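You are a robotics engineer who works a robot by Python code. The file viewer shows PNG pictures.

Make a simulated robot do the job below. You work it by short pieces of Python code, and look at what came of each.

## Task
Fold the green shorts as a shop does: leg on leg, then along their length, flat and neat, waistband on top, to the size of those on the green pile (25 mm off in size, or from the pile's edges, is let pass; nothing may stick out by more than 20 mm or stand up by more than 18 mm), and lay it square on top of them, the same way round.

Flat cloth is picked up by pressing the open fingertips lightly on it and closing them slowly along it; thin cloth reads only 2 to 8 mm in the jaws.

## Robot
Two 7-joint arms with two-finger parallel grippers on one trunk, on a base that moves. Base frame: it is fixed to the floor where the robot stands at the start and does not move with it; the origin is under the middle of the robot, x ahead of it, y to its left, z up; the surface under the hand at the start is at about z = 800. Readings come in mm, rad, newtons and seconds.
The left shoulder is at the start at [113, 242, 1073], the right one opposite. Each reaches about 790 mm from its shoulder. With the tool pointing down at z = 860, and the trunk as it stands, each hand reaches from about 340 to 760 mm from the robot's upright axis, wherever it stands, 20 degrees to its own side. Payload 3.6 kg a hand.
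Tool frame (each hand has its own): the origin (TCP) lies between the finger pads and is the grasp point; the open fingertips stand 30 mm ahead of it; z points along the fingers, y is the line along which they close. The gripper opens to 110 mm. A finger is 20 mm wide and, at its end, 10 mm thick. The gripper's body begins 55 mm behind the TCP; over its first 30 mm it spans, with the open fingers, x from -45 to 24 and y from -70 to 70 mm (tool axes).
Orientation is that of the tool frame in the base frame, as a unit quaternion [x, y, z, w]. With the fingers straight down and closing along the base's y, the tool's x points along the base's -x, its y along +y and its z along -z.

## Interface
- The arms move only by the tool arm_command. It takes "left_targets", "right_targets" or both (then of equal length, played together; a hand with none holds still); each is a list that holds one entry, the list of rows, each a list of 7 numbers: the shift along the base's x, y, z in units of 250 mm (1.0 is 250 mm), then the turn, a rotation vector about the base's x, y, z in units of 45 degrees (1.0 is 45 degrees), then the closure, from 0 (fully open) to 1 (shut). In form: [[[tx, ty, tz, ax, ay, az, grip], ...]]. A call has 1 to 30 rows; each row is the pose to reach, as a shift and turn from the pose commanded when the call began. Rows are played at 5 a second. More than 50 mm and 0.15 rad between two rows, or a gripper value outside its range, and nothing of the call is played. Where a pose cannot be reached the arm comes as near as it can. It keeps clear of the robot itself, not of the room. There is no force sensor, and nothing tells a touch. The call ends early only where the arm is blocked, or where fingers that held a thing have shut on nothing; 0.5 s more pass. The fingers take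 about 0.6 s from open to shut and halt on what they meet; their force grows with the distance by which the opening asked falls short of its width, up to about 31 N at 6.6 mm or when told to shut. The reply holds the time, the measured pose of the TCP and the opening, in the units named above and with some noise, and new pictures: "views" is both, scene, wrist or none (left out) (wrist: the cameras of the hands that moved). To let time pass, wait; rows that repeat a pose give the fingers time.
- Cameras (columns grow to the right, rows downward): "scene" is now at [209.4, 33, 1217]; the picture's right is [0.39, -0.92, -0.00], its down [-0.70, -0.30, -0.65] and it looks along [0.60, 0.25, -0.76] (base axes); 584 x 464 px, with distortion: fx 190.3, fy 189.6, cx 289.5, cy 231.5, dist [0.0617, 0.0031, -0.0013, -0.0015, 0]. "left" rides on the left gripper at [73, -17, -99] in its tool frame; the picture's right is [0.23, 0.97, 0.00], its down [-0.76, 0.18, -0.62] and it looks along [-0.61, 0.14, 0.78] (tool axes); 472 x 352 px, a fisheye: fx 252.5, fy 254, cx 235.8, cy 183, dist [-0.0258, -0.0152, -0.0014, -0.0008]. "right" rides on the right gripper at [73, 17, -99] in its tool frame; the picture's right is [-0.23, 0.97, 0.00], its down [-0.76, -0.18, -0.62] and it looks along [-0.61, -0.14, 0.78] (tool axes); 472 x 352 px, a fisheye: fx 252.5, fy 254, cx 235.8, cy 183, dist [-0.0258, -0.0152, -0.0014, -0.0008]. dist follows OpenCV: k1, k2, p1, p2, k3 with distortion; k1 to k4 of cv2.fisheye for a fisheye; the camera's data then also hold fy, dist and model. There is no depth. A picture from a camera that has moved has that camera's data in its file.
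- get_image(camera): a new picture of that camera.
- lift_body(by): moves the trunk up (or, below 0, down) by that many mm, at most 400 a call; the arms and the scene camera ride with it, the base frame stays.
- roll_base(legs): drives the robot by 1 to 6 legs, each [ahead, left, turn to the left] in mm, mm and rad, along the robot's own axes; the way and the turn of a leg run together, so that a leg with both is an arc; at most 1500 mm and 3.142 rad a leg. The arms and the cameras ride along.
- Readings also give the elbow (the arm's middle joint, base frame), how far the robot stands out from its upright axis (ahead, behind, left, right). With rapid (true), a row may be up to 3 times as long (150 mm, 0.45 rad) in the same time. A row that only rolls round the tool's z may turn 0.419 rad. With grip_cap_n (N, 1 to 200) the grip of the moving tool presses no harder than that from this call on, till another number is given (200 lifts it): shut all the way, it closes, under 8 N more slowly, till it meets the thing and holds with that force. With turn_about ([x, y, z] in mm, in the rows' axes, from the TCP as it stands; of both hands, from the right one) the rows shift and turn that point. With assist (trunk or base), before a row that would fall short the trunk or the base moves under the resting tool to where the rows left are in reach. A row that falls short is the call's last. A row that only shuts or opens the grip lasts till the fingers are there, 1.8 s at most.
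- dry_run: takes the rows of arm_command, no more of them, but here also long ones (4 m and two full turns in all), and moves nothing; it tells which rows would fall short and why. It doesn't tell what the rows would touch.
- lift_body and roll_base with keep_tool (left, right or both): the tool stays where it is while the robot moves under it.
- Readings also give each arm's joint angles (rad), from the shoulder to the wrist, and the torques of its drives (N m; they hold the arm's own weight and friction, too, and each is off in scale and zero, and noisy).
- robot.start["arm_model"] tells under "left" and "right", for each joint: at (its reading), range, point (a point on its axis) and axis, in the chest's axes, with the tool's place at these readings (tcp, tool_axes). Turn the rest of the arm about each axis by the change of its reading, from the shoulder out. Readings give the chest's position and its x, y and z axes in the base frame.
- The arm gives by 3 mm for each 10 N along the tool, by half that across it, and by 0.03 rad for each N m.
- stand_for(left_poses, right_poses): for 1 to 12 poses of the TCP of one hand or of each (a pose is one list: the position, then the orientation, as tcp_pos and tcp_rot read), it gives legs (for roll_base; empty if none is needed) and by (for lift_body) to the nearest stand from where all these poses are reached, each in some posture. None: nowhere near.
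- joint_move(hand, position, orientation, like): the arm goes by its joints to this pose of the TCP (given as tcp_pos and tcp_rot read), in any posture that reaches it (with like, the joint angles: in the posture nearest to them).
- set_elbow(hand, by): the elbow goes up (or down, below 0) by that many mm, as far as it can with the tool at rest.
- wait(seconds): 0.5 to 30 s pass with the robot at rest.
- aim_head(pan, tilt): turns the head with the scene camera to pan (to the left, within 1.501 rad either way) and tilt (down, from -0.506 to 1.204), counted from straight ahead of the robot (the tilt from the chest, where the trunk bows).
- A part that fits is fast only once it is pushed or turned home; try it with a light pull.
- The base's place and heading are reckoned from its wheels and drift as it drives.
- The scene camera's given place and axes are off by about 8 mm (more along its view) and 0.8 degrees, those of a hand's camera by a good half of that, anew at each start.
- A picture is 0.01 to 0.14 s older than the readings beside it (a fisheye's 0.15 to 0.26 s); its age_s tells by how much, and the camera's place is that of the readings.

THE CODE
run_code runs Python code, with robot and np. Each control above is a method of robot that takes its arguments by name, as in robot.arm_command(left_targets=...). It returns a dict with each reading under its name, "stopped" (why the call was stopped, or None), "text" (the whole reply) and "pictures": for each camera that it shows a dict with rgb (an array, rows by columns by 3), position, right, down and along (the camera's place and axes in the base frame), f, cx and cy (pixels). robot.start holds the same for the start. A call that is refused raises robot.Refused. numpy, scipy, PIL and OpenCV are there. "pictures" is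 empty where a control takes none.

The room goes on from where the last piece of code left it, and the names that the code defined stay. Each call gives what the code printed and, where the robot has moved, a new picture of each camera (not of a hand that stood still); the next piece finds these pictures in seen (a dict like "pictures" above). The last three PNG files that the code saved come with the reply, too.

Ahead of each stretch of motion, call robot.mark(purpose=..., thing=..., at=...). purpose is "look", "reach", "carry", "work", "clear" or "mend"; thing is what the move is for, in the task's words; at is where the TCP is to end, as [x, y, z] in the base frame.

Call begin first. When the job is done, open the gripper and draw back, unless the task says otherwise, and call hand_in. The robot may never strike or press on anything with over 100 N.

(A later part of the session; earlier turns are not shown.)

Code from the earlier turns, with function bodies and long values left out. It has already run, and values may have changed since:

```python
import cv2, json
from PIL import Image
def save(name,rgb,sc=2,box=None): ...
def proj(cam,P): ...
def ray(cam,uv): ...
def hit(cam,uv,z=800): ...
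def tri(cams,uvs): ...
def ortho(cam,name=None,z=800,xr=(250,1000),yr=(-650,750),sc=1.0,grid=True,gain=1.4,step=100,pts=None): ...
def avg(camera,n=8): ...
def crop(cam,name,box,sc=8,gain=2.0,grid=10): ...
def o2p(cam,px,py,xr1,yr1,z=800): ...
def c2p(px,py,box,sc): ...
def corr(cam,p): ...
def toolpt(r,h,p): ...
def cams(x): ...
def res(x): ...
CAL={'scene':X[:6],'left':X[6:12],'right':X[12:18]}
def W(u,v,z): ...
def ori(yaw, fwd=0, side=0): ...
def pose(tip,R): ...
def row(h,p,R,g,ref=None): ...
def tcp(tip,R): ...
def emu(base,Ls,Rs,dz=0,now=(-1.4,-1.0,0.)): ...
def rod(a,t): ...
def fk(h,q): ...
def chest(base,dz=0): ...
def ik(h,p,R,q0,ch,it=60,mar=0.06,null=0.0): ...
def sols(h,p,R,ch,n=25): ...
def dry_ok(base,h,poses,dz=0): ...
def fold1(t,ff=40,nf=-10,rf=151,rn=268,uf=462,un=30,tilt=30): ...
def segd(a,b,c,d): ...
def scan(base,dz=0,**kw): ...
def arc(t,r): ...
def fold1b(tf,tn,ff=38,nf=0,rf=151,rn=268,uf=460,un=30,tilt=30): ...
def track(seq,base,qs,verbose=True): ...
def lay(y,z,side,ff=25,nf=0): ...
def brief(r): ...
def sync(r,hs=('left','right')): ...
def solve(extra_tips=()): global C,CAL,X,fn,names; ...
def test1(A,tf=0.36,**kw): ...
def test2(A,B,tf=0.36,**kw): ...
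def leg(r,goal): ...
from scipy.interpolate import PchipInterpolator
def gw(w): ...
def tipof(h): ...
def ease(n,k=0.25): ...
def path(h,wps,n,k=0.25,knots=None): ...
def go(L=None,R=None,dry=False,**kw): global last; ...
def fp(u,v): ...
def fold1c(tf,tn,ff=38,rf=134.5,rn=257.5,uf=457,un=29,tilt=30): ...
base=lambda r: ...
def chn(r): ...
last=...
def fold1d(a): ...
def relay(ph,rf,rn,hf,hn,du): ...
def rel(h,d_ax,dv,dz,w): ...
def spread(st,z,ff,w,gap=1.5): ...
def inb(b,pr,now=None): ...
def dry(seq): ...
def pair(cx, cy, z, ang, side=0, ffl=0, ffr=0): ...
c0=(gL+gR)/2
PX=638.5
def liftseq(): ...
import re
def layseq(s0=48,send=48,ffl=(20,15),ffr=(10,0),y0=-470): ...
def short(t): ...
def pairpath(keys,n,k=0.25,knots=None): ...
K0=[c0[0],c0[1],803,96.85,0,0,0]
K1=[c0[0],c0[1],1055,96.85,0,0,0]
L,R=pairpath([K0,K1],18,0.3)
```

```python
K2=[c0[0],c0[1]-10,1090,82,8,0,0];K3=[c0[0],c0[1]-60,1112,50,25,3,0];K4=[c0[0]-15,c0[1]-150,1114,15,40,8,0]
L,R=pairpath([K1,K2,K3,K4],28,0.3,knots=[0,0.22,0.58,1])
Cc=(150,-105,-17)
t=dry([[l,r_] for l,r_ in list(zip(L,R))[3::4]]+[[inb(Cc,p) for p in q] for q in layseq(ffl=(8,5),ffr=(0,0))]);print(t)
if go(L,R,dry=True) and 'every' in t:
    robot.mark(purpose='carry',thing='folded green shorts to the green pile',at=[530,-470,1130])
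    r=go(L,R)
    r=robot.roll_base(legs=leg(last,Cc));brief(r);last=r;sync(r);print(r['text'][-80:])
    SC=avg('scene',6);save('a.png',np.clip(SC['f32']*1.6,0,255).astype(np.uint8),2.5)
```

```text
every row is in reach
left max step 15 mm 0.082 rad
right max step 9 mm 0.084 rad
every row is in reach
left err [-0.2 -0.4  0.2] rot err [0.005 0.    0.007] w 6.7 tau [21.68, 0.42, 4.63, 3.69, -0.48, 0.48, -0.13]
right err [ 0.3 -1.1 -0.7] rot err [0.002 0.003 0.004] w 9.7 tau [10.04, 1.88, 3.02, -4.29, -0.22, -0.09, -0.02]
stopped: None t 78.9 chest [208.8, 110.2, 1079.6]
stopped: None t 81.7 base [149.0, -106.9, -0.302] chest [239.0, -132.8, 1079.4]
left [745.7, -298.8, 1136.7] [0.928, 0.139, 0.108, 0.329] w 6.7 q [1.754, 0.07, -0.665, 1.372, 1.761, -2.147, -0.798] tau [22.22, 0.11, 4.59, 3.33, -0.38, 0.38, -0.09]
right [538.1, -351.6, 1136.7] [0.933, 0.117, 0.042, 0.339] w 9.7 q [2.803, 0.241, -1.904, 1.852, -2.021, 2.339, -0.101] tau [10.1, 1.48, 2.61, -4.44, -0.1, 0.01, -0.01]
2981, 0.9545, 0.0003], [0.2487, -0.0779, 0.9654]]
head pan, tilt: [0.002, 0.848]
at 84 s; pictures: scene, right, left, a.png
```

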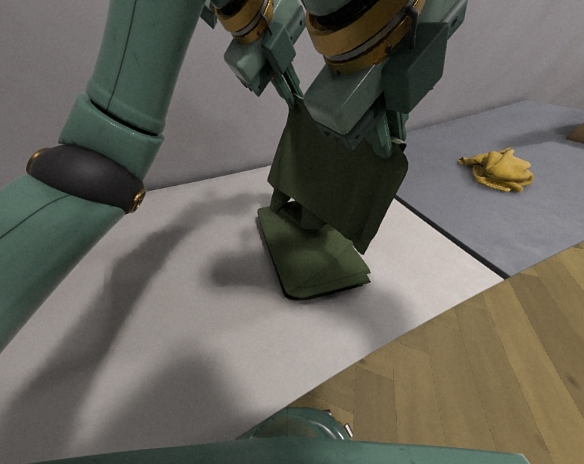

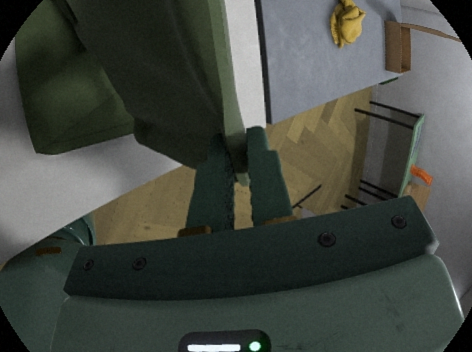

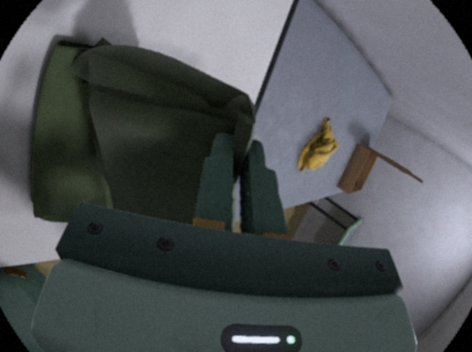

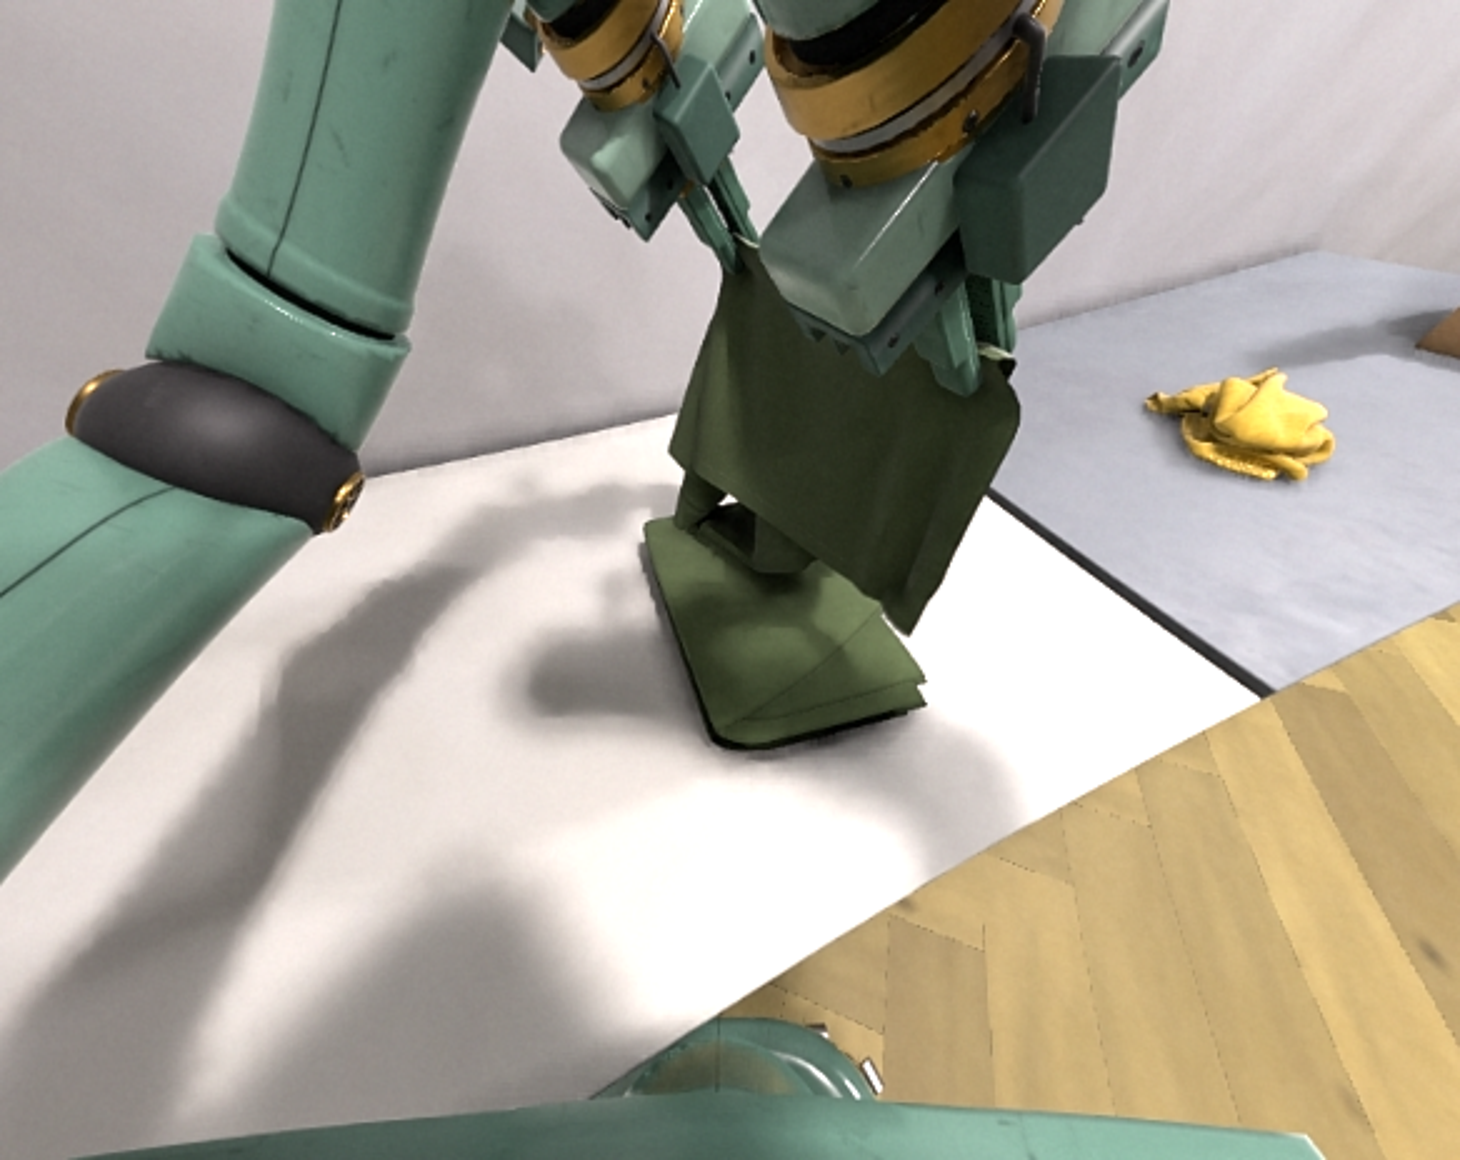

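```python
R7=avg('right',4);L7=avg('left',4)
crop(SC,'a.png',(235,130,415,310),6,gain=2.8,grid=10)
crop(L7,'b.png',(10,10,290,240),5,gain=3,grid=20)
ortho(corr(SC,CAL['scene']),'c.png',z=847,xr=(430,860),yr=(-560,-130),sc=2.5,step=50,gain=2.2,pts=[[772,-206],[505,-213],[498,-403],[505,-235]])
print(tipof('left'),tipof('right'))
```

```text
[ 754.454 -316.211 1113.891] [ 542.827 -370.266 1113.695]
at 84 s; pictures: a.png, b.png, c.png
```

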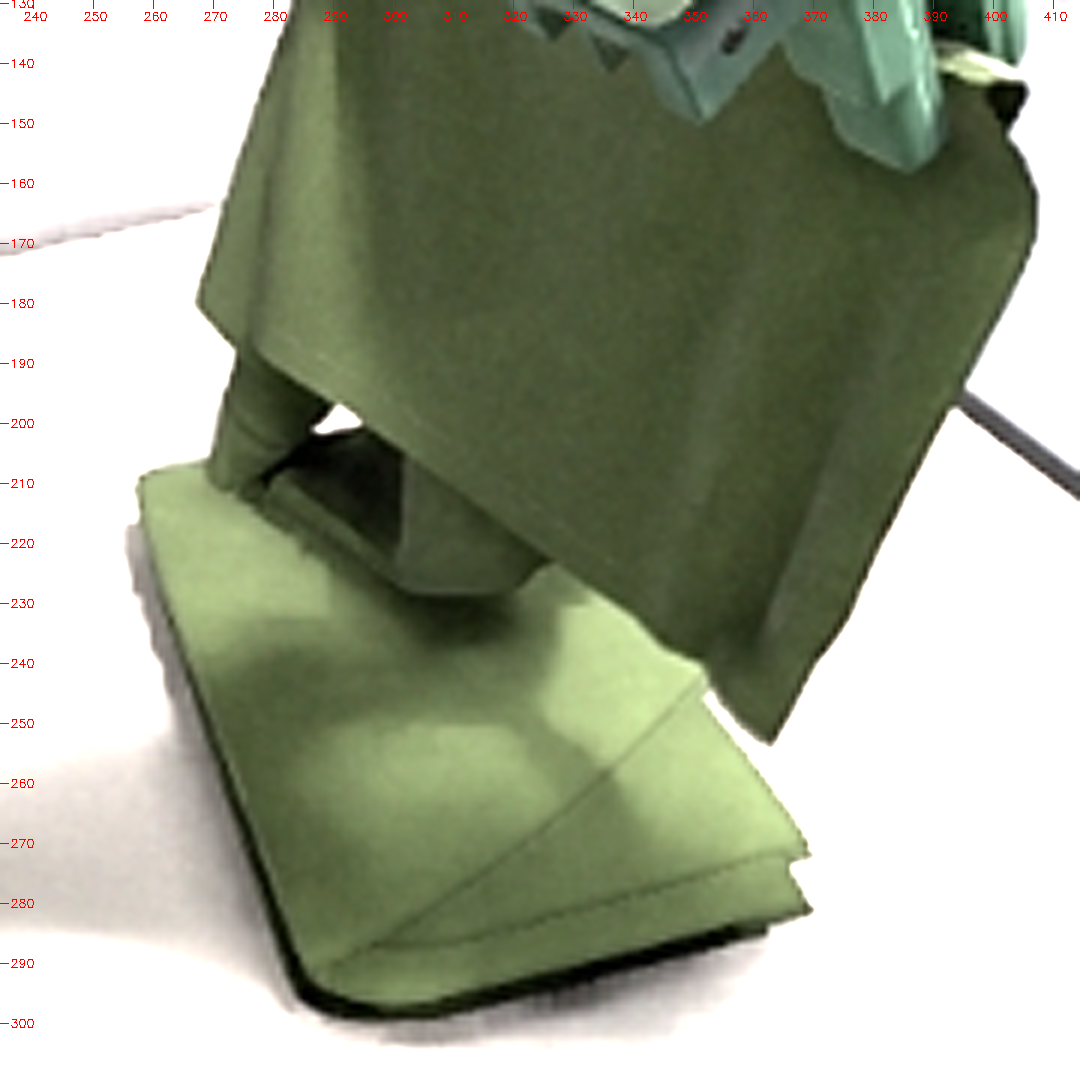

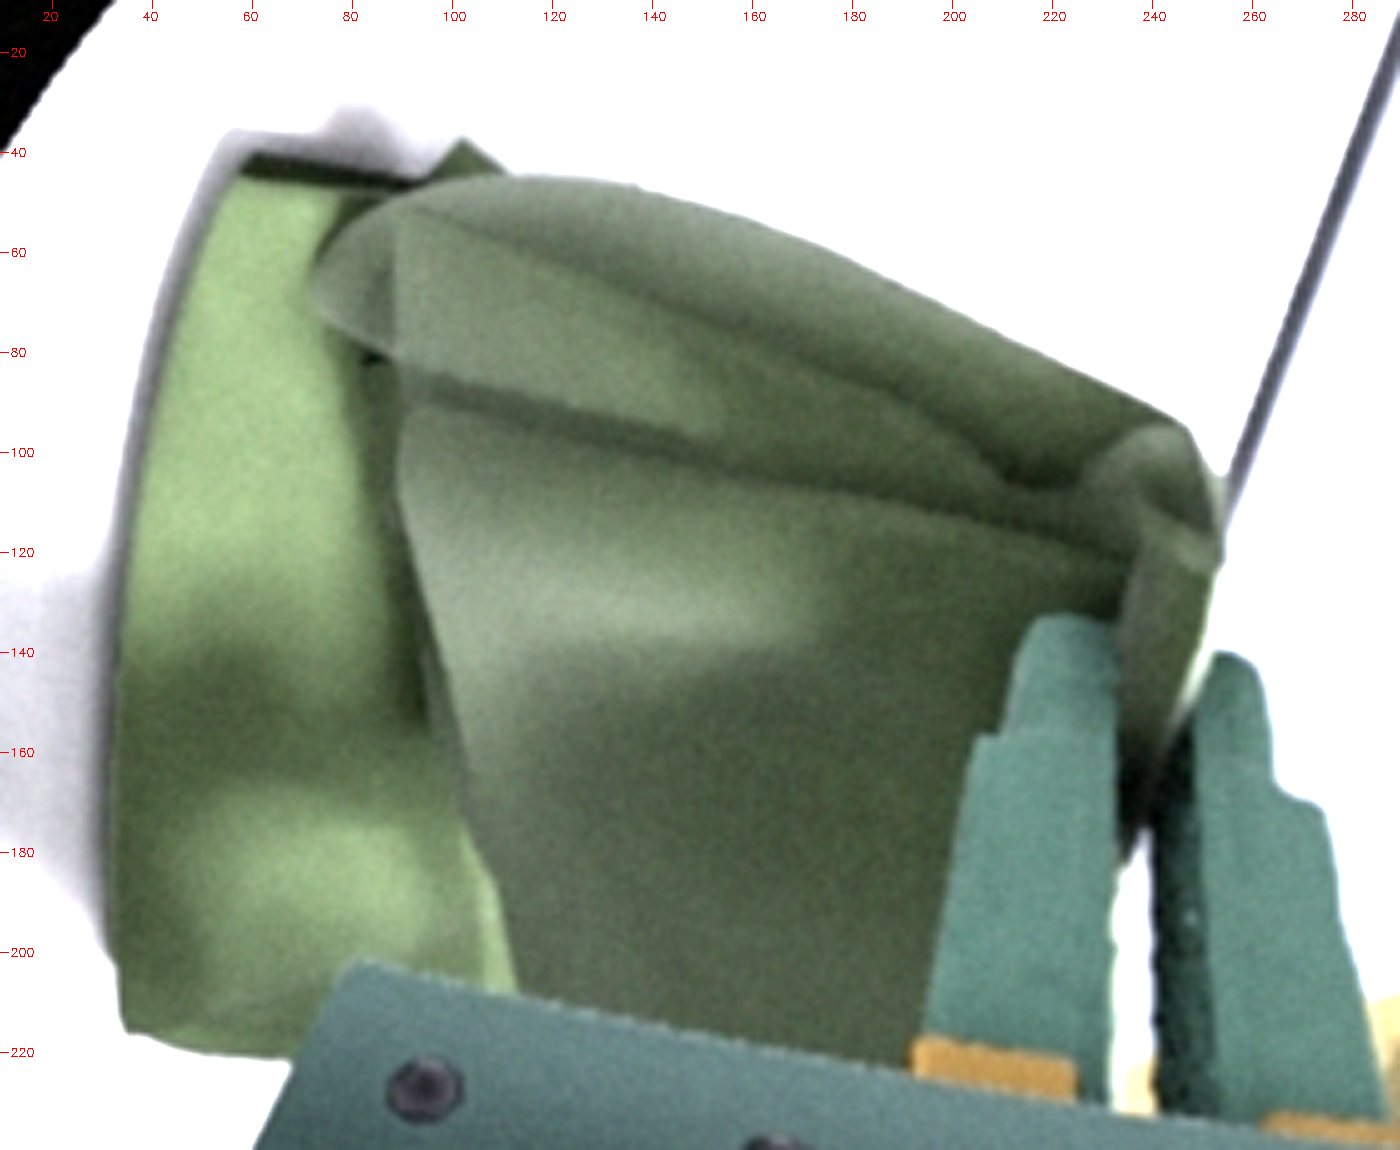

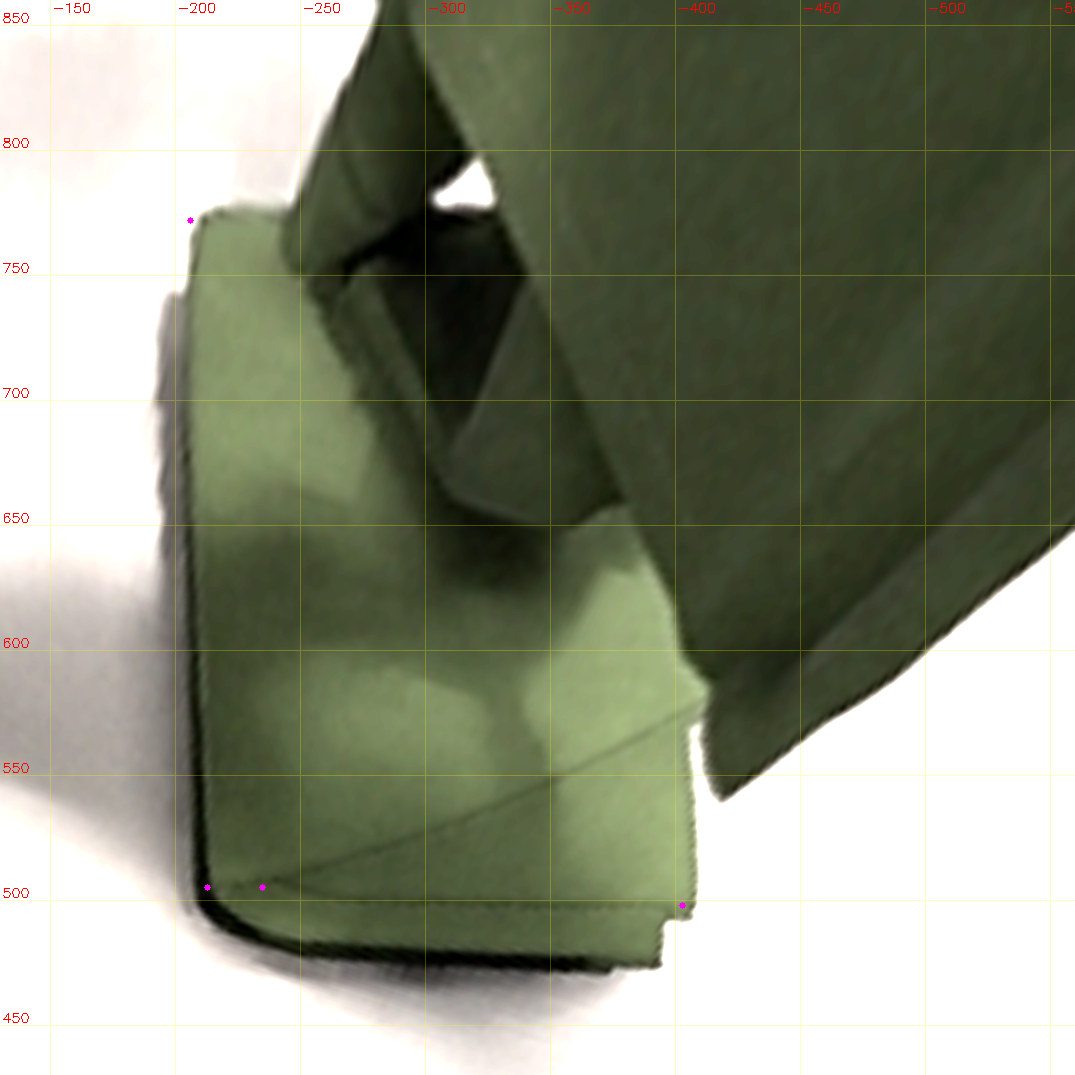

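```python
cS=corr(SC,CAL['scene']);cL=corr(L7,CAL['left']);cR=corr(R7,CAL['right'])
print(tri([cS,cL],[(271,211),(73,67)]),tri([cS,cL],[(267.5,180),(89,53)]),tri([cS,cL],[(258,209),(57,45)]))
print(cS['position'],cL['position'],cR['position'])
crop(R7,'a.png',(10,0,300,210),5,gain=3,grid=20)
for z in(850,870,900,935):print(z,hit(cS,[(271,211),(267.5,180),(301,227),(362.5,253.5)],z)[:,:2].round().tolist(),hit(cL,[(73,67),(89,53),(102,37)],z)[:,:2].round().tolist())
```

```text
(array([ 749.757, -247.346,  850.524]), [np.float64(2.522389051199734), np.float64(2.522389051199699)]) (array([ 775.246, -249.571,  937.593]), [np.float64(1.1077742147070289), np.float64(1.1077742147069516)]) (array([ 774.593, -213.171,  845.61 ]), [np.float64(1.8468591879815868), np.float64(1.8468591879816671)])
[ 347.5   -170.421 1230.144] [ 782.915 -202.043 1209.817] [ 597.317 -281.331 1222.816]
850 [[750.0, -245.0], [903.0, -272.0], [665.0, -306.0], [540.0, -416.0]] [[750.0, -250.0], [773.0, -266.0], [798.0, -276.0]]
870 [[729.0, -241.0], [874.0, -266.0], [648.0, -299.0], [530.0, -403.0]] [[751.0, -247.0], [773.0, -263.0], [798.0, -272.0]]
900 [[697.0, -235.0], [830.0, -258.0], [623.0, -288.0], [514.0, -384.0]] [[754.0, -243.0], [774.0, -257.0], [796.0, -266.0]]
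935 [[660.0, -228.0], [779.0, -249.0], [594.0, -276.0], [497.0, -361.0]] [[757.0, -239.0], [775.0, -251.0], [795.0, -259.0]]
at 84 s; pictures: a.png
```

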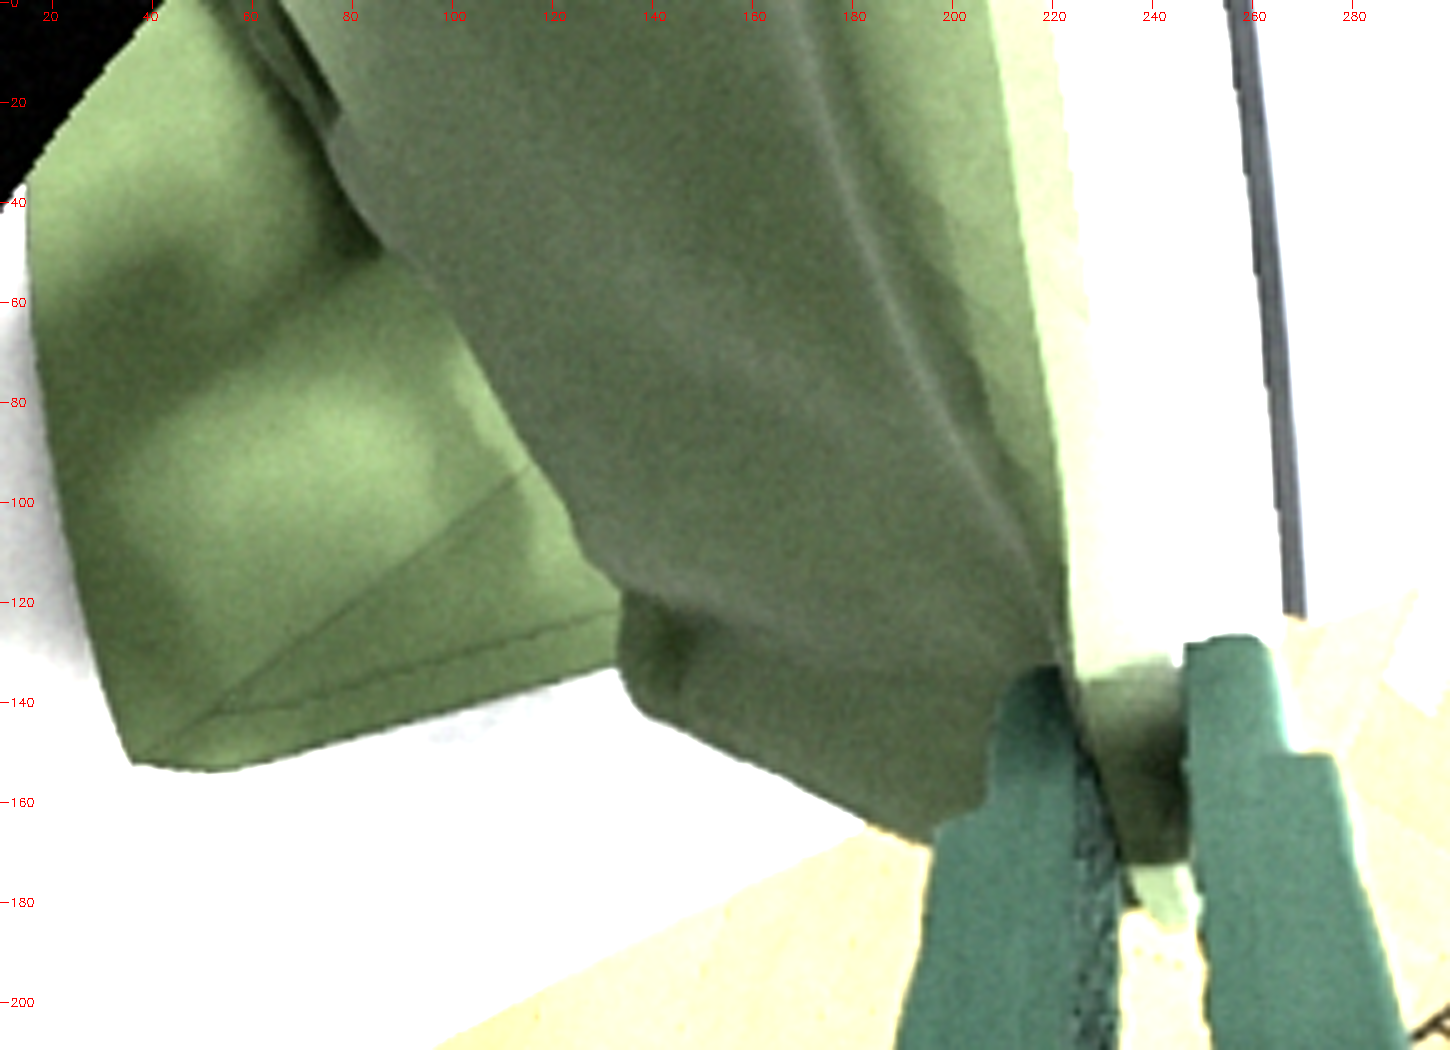

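```python
cc=(tipof('left')+tipof('right'))/2;dd=tipof('left')-tipof('right');an=np.degrees(np.arctan2(dd[1],dd[0]));print(cc,an,np.linalg.norm(dd)/2)
K5=[cc[0],cc[1],cc[2],an,40,8,0]
for zt in(1150,1140,1130):
    K6=[cc[0]-3,cc[1]-35,zt-4,an-3,44,8,0];K7=[PX,-470,zt,2.5,48,8,0]
    L,R=pairpath([K5,K6,K7],16,0.35,knots=[0,0.35,1])
    if go(L,R,dry=True):
        robot.mark(purpose='carry',thing='folded green shorts to the green pile',at=tcp(*R[-1][:2]).tolist())
        r=go(L,R);break
SC=avg('scene',6);R7=avg('right',4);L7=avg('left',4)
crop(SC,'a.png',(245,100,465,310),5,gain=2.6,grid=10)
crop(L7,'b.png',(0,10,290,240),5,gain=3,grid=20)
```

```text
[ 648.64  -343.239 1113.793] 14.328571386671618 109.21074760731847
left max step 14 mm 0.022 rad
right max step 10 mm 0.022 rad
every row is in reach
left err [-0.3 -0.3 -0.5] rot err [ 0.003 -0.001  0.   ] w 6.7 tau [22.28, 2.87, 2.42, 7.09, 0.18, 0.93, -0.04]
right err [0.2 0.1 0. ] rot err [-0.001  0.002 -0.001] w 4.0 tau [9.13, -1.85, 2.64, -4.44, -0.35, -0.11, 0.15]
stopped: None t 88.0 chest [238.6, -132.5, 1080.1]
at 90 s; pictures: scene, right, left, a.png, b.png
```

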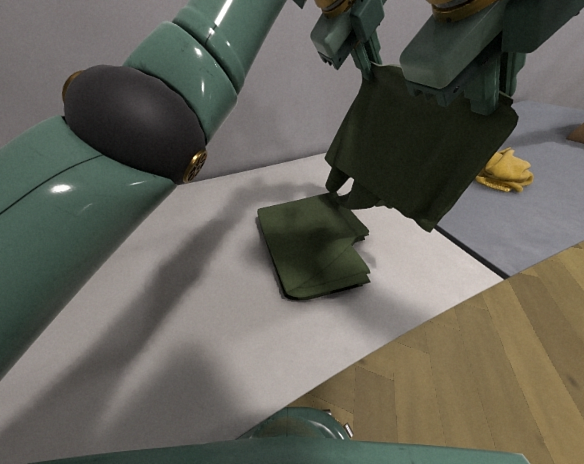

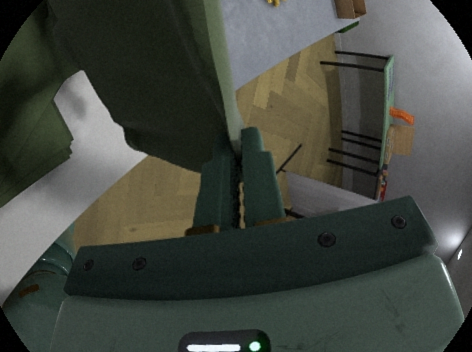

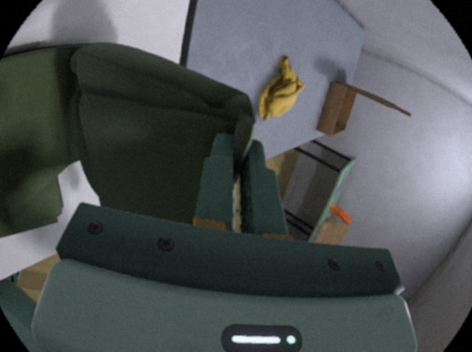

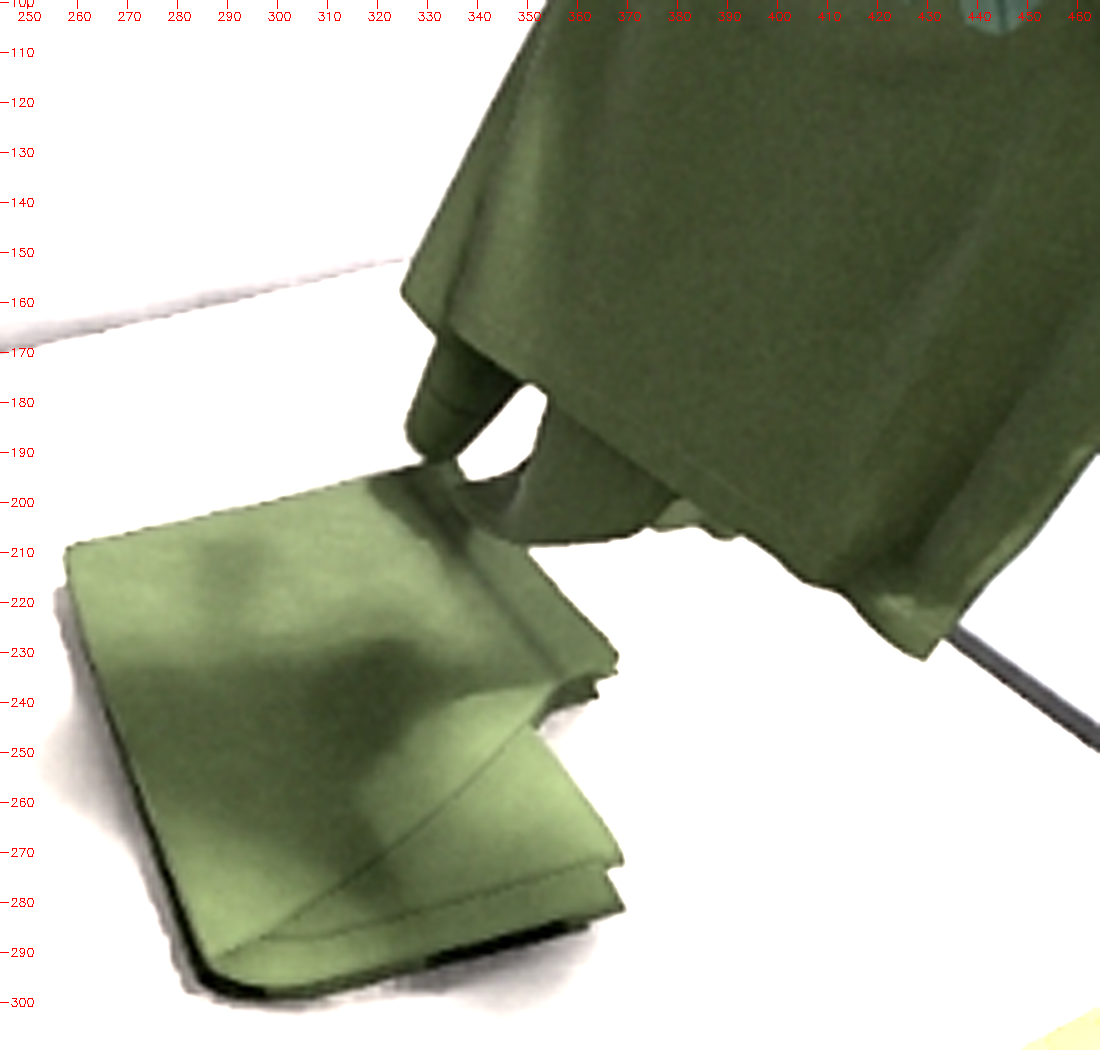

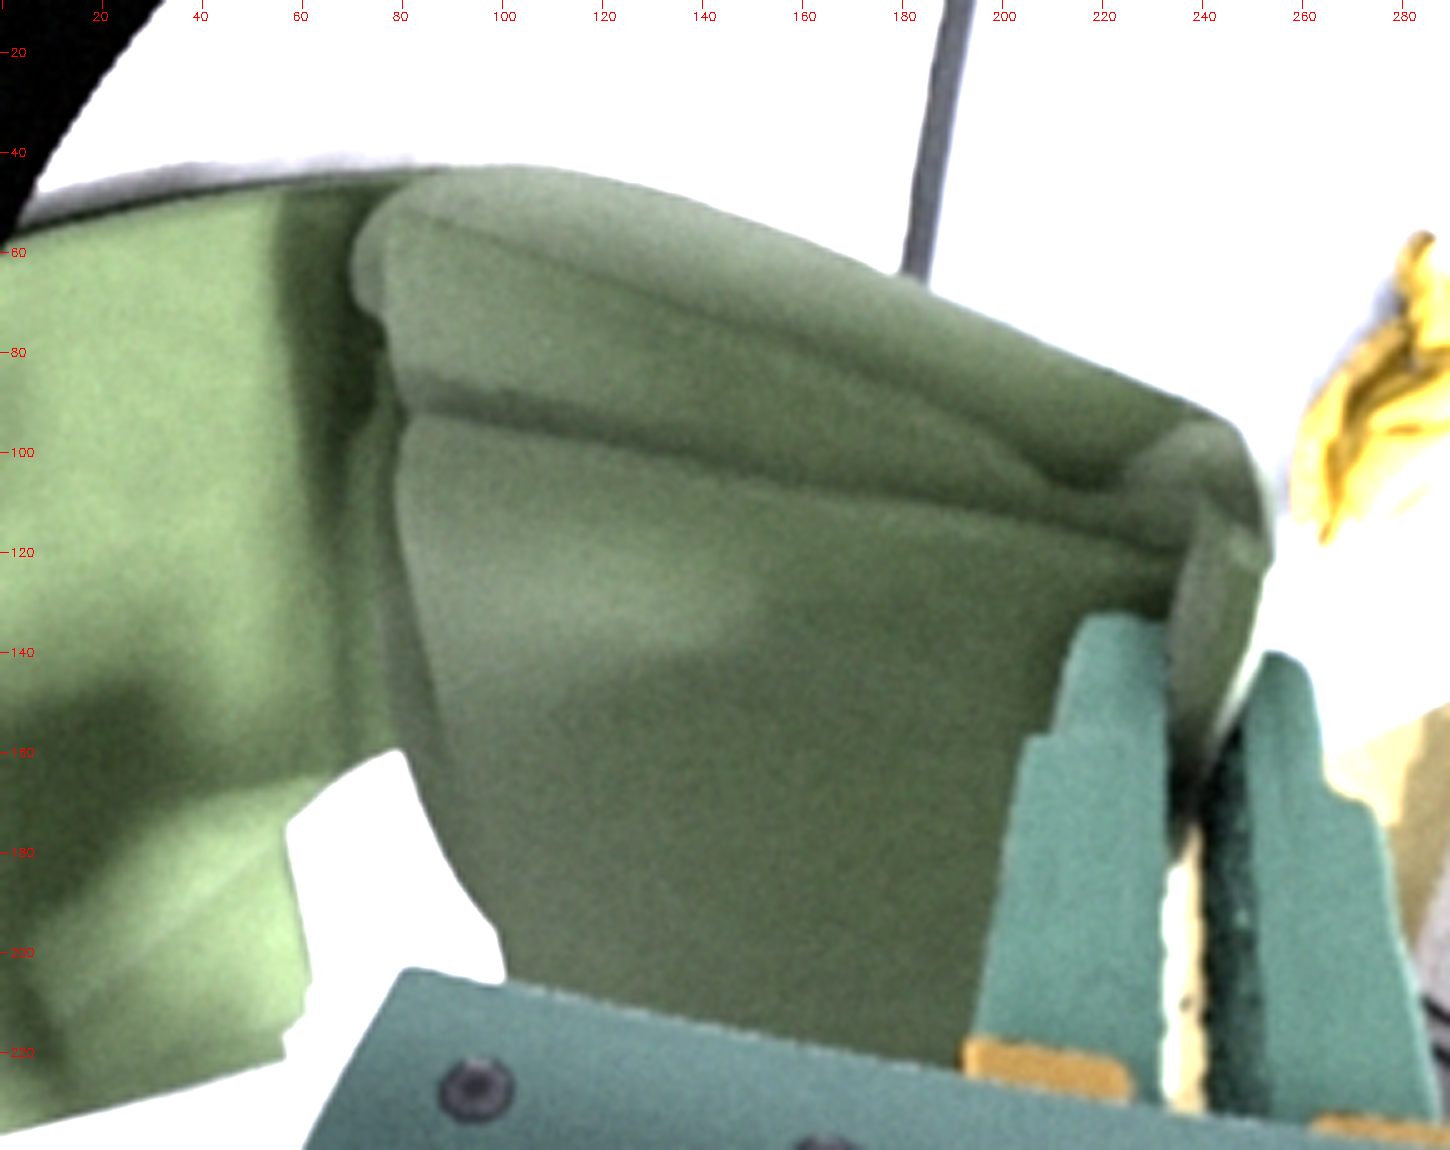

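```python
SC=avg('scene',24);R7=avg('right',12);L7=avg('left',12)
def gam(cam,name,box,sc,lo=5,hi=90):
    a=cv2.resize(cam['f32'][box[1]:box[3],box[0]:box[2]],None,fx=sc,fy=sc,interpolation=cv2.INTER_CUBIC)
    Image.fromarray((np.clip((a-lo)/(hi-lo),0,1)**0.8*255).astype(np.uint8)).save(name)
gam(SC,'a.png',(300,40,540,250),6)
gam(R7,'b.png',(0,0,290,220),5,hi=110)
gam(L7,'c.png',(0,10,290,240),5,hi=110)
```

```text
at 90 s; pictures: a.png, b.png, c.png
```

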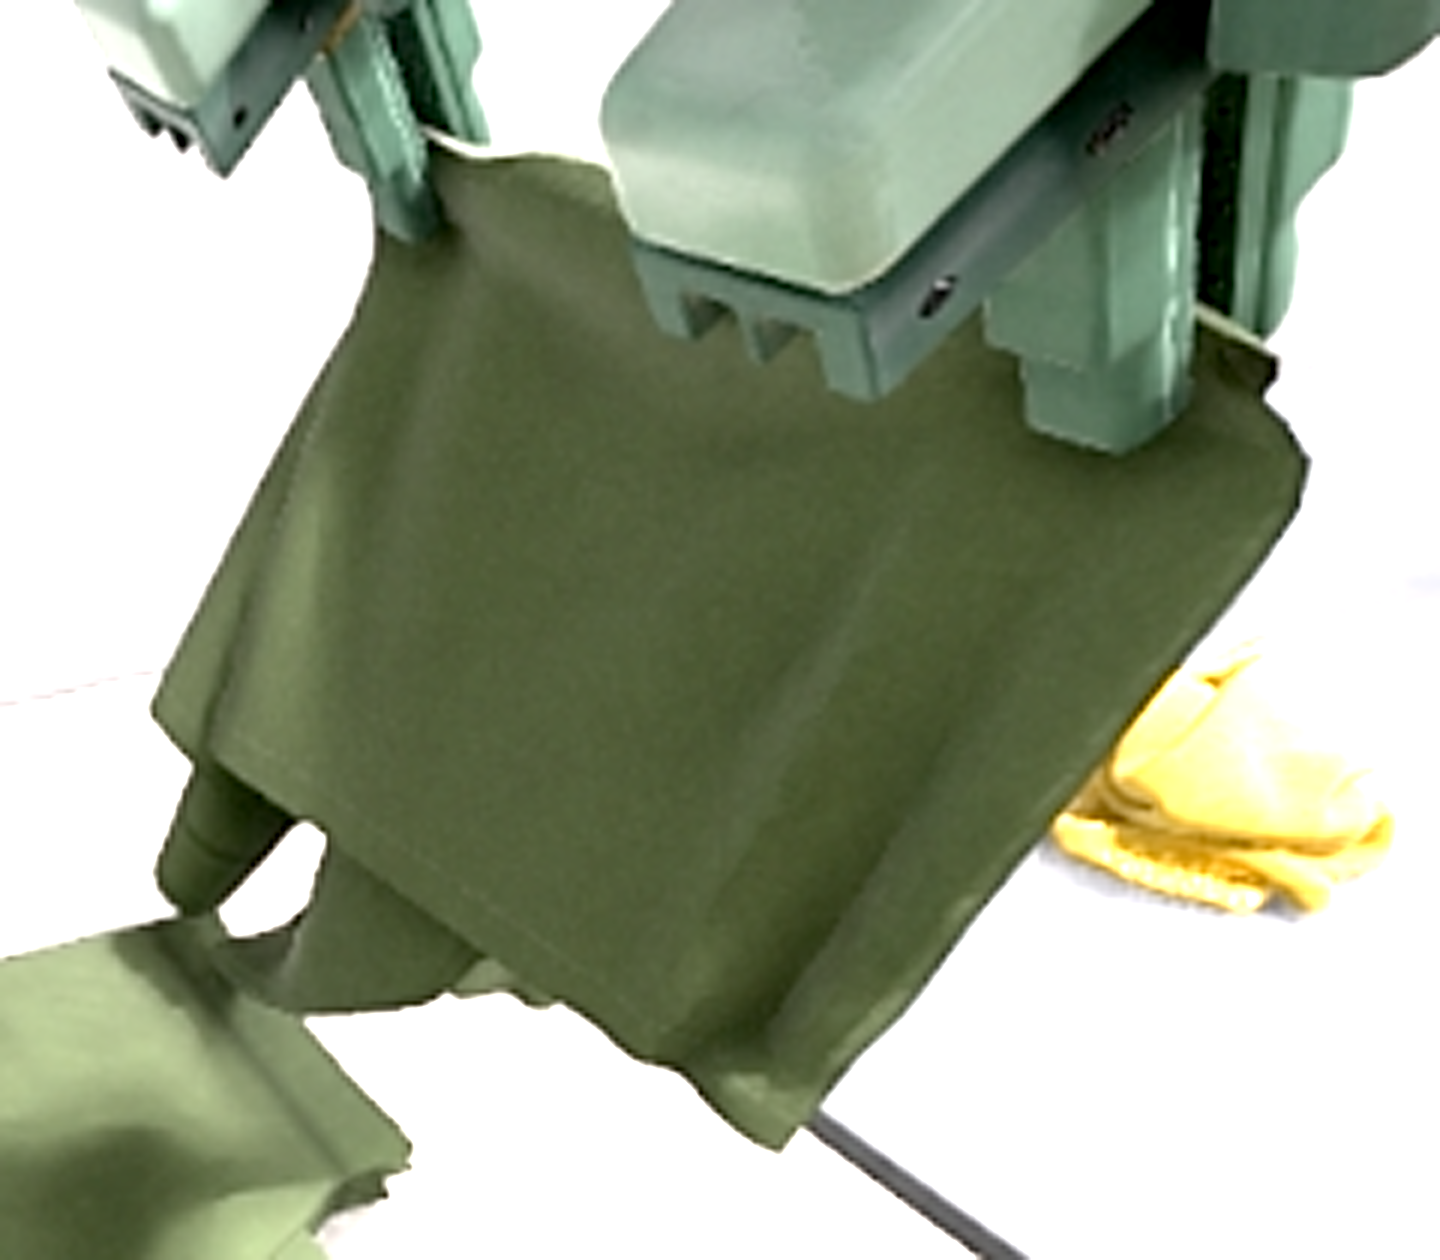

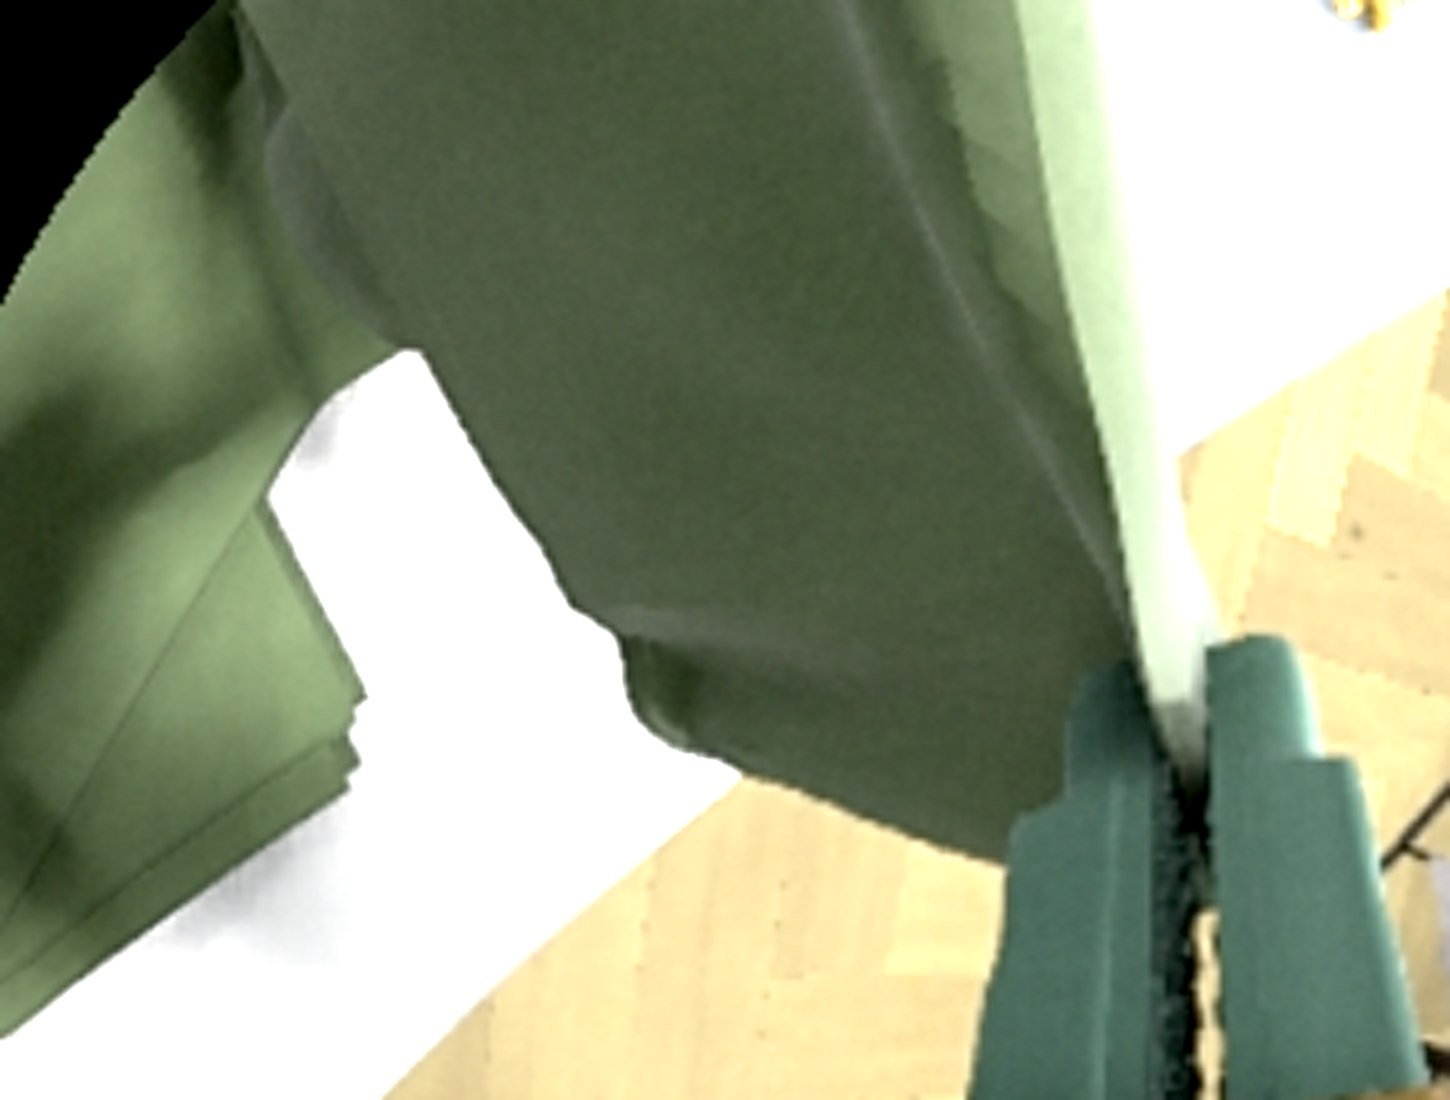

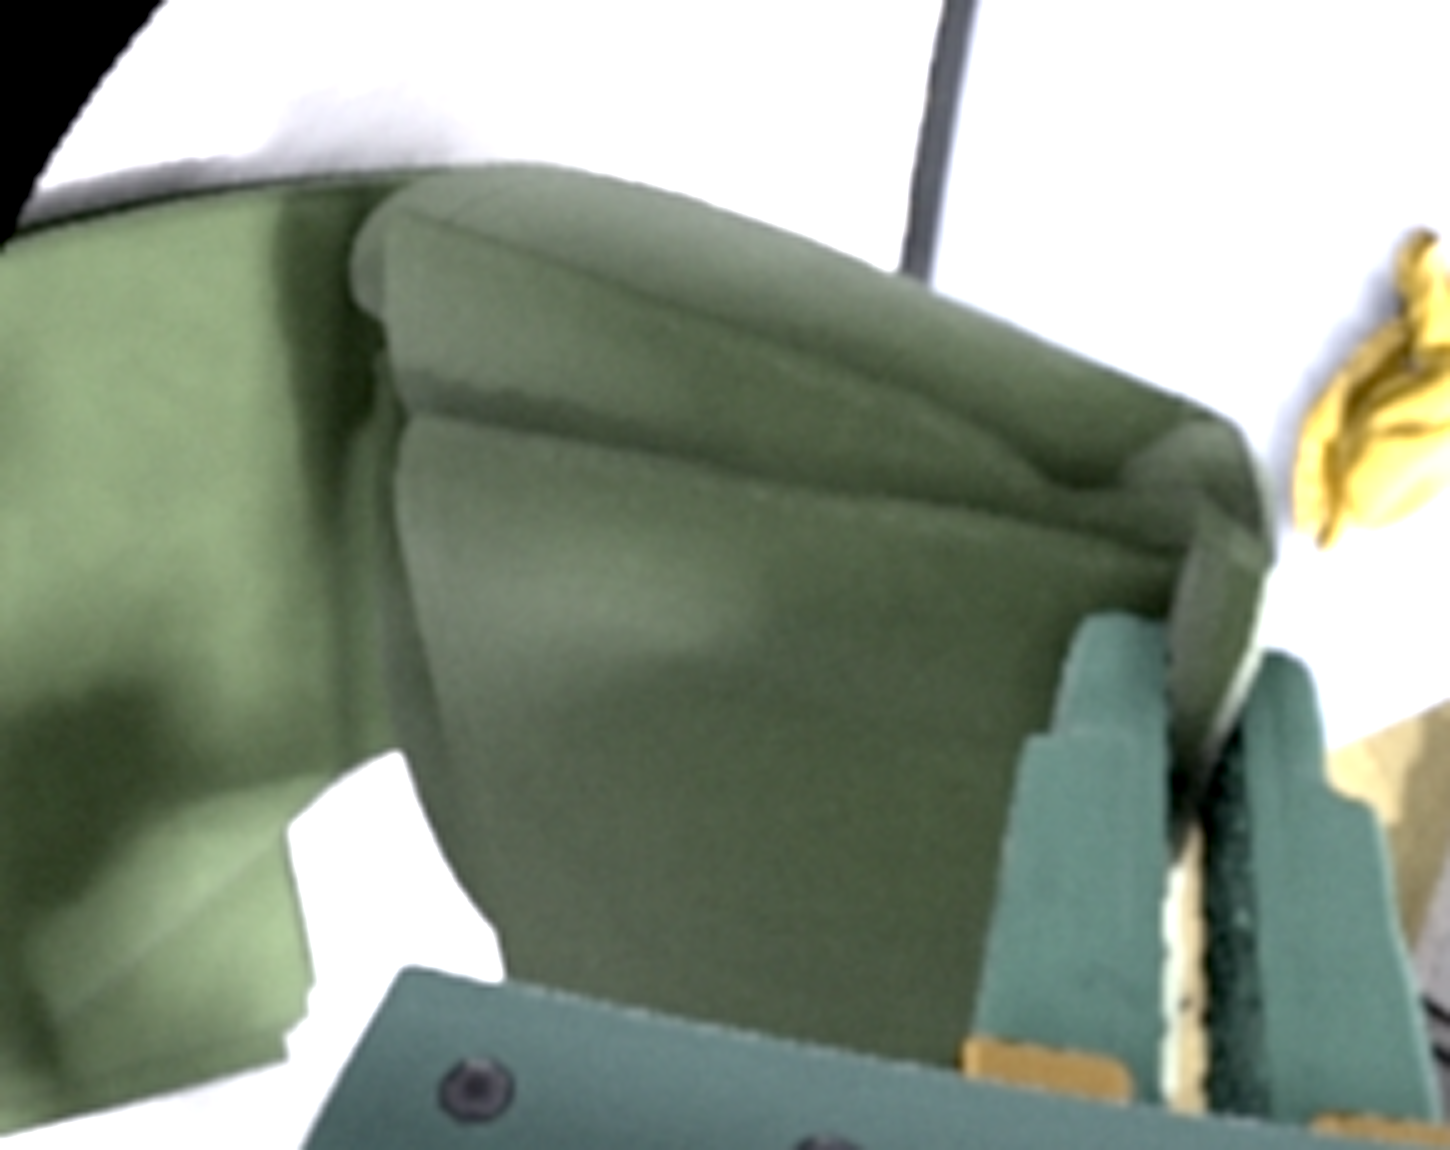

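```python
cS=corr(SC,CAL['scene']);cL=corr(L7,CAL['left']);cR=corr(R7,CAL['right'])
tl,tr=tipof('left'),tipof('right');e=(tl-tr)/np.linalg.norm(tl-tr);nrm=np.array([-e[1],e[0],0])
def hang(v,dz,off): return tl+e*(v+39)+[0,0,-dz]+nrm*off
up=[hang(-11,0,-15),hang(-11,250,-15),hang(-200,250,-15),hang(-205,210,-15),hang(-255,110,-15),hang(-275,0,-15)]
lo=[hang(-20,0,0),hang(-37,175,0),hang(-310,175,0),hang(-290,0,0)]
def over(cam,name,box,sc,hi=110):
    a=cv2.resize(cam['f32'][box[1]:box[3],box[0]:box[2]],None,fx=sc,fy=sc,interpolation=cv2.INTER_CUBIC);a=(np.clip((a-5)/hi,0,1)**0.8*255).astype(np.uint8)
    for pl,col in((up,(255,0,0)),(lo,(0,0,255))):
        P=np.vstack([np.linspace(pl[i],pl[i+1],10) for i in range(len(pl)-1)]);uv=(proj(cam,P)-box[:2]+0.5)*sc
        cv2.polylines(a,[uv.astype(np.int32)],False,col,1)
    Image.fromarray(a).save(name)
over(cS,'a.png',(300,40,540,250),5);over(cL,'b.png',(0,10,290,240),4);over(cR,'c.png',(0,0,290,220),4)
print(tri([cS,cL],[(325.5,185.5),(70,63)]),tri([cS,cL],[(324.7,157.5),(77,51)]),tri([cS,cL],[(334,166),(80,93)]))
print(tri([cS,cR],[(348,208),(53,32)]),tri([cS,cR],[(429.5,231),(140,150)]))
```

```text
(array([ 766.344, -424.575,  889.334]), [np.float64(5.010392270877784), np.float64(5.010392270877781)]) (array([ 785.303, -414.565,  967.896]), [np.float64(1.9234426628563577), np.float64(1.9234426628562182)]) (array([ 741.012, -422.791,  966.87 ]), [np.float64(3.887312625762549), np.float64(3.8873126257626223)])
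(array([ 677.737, -445.702,  870.106]), [np.float64(3.666276562449987), np.float64(3.666276562449903)]) (array([ 485.043, -475.967,  971.285]), [np.float64(1.6102021318113517), np.float64(1.6102021318117472)])
at 90 s; pictures: a.png, b.png, c.png
```

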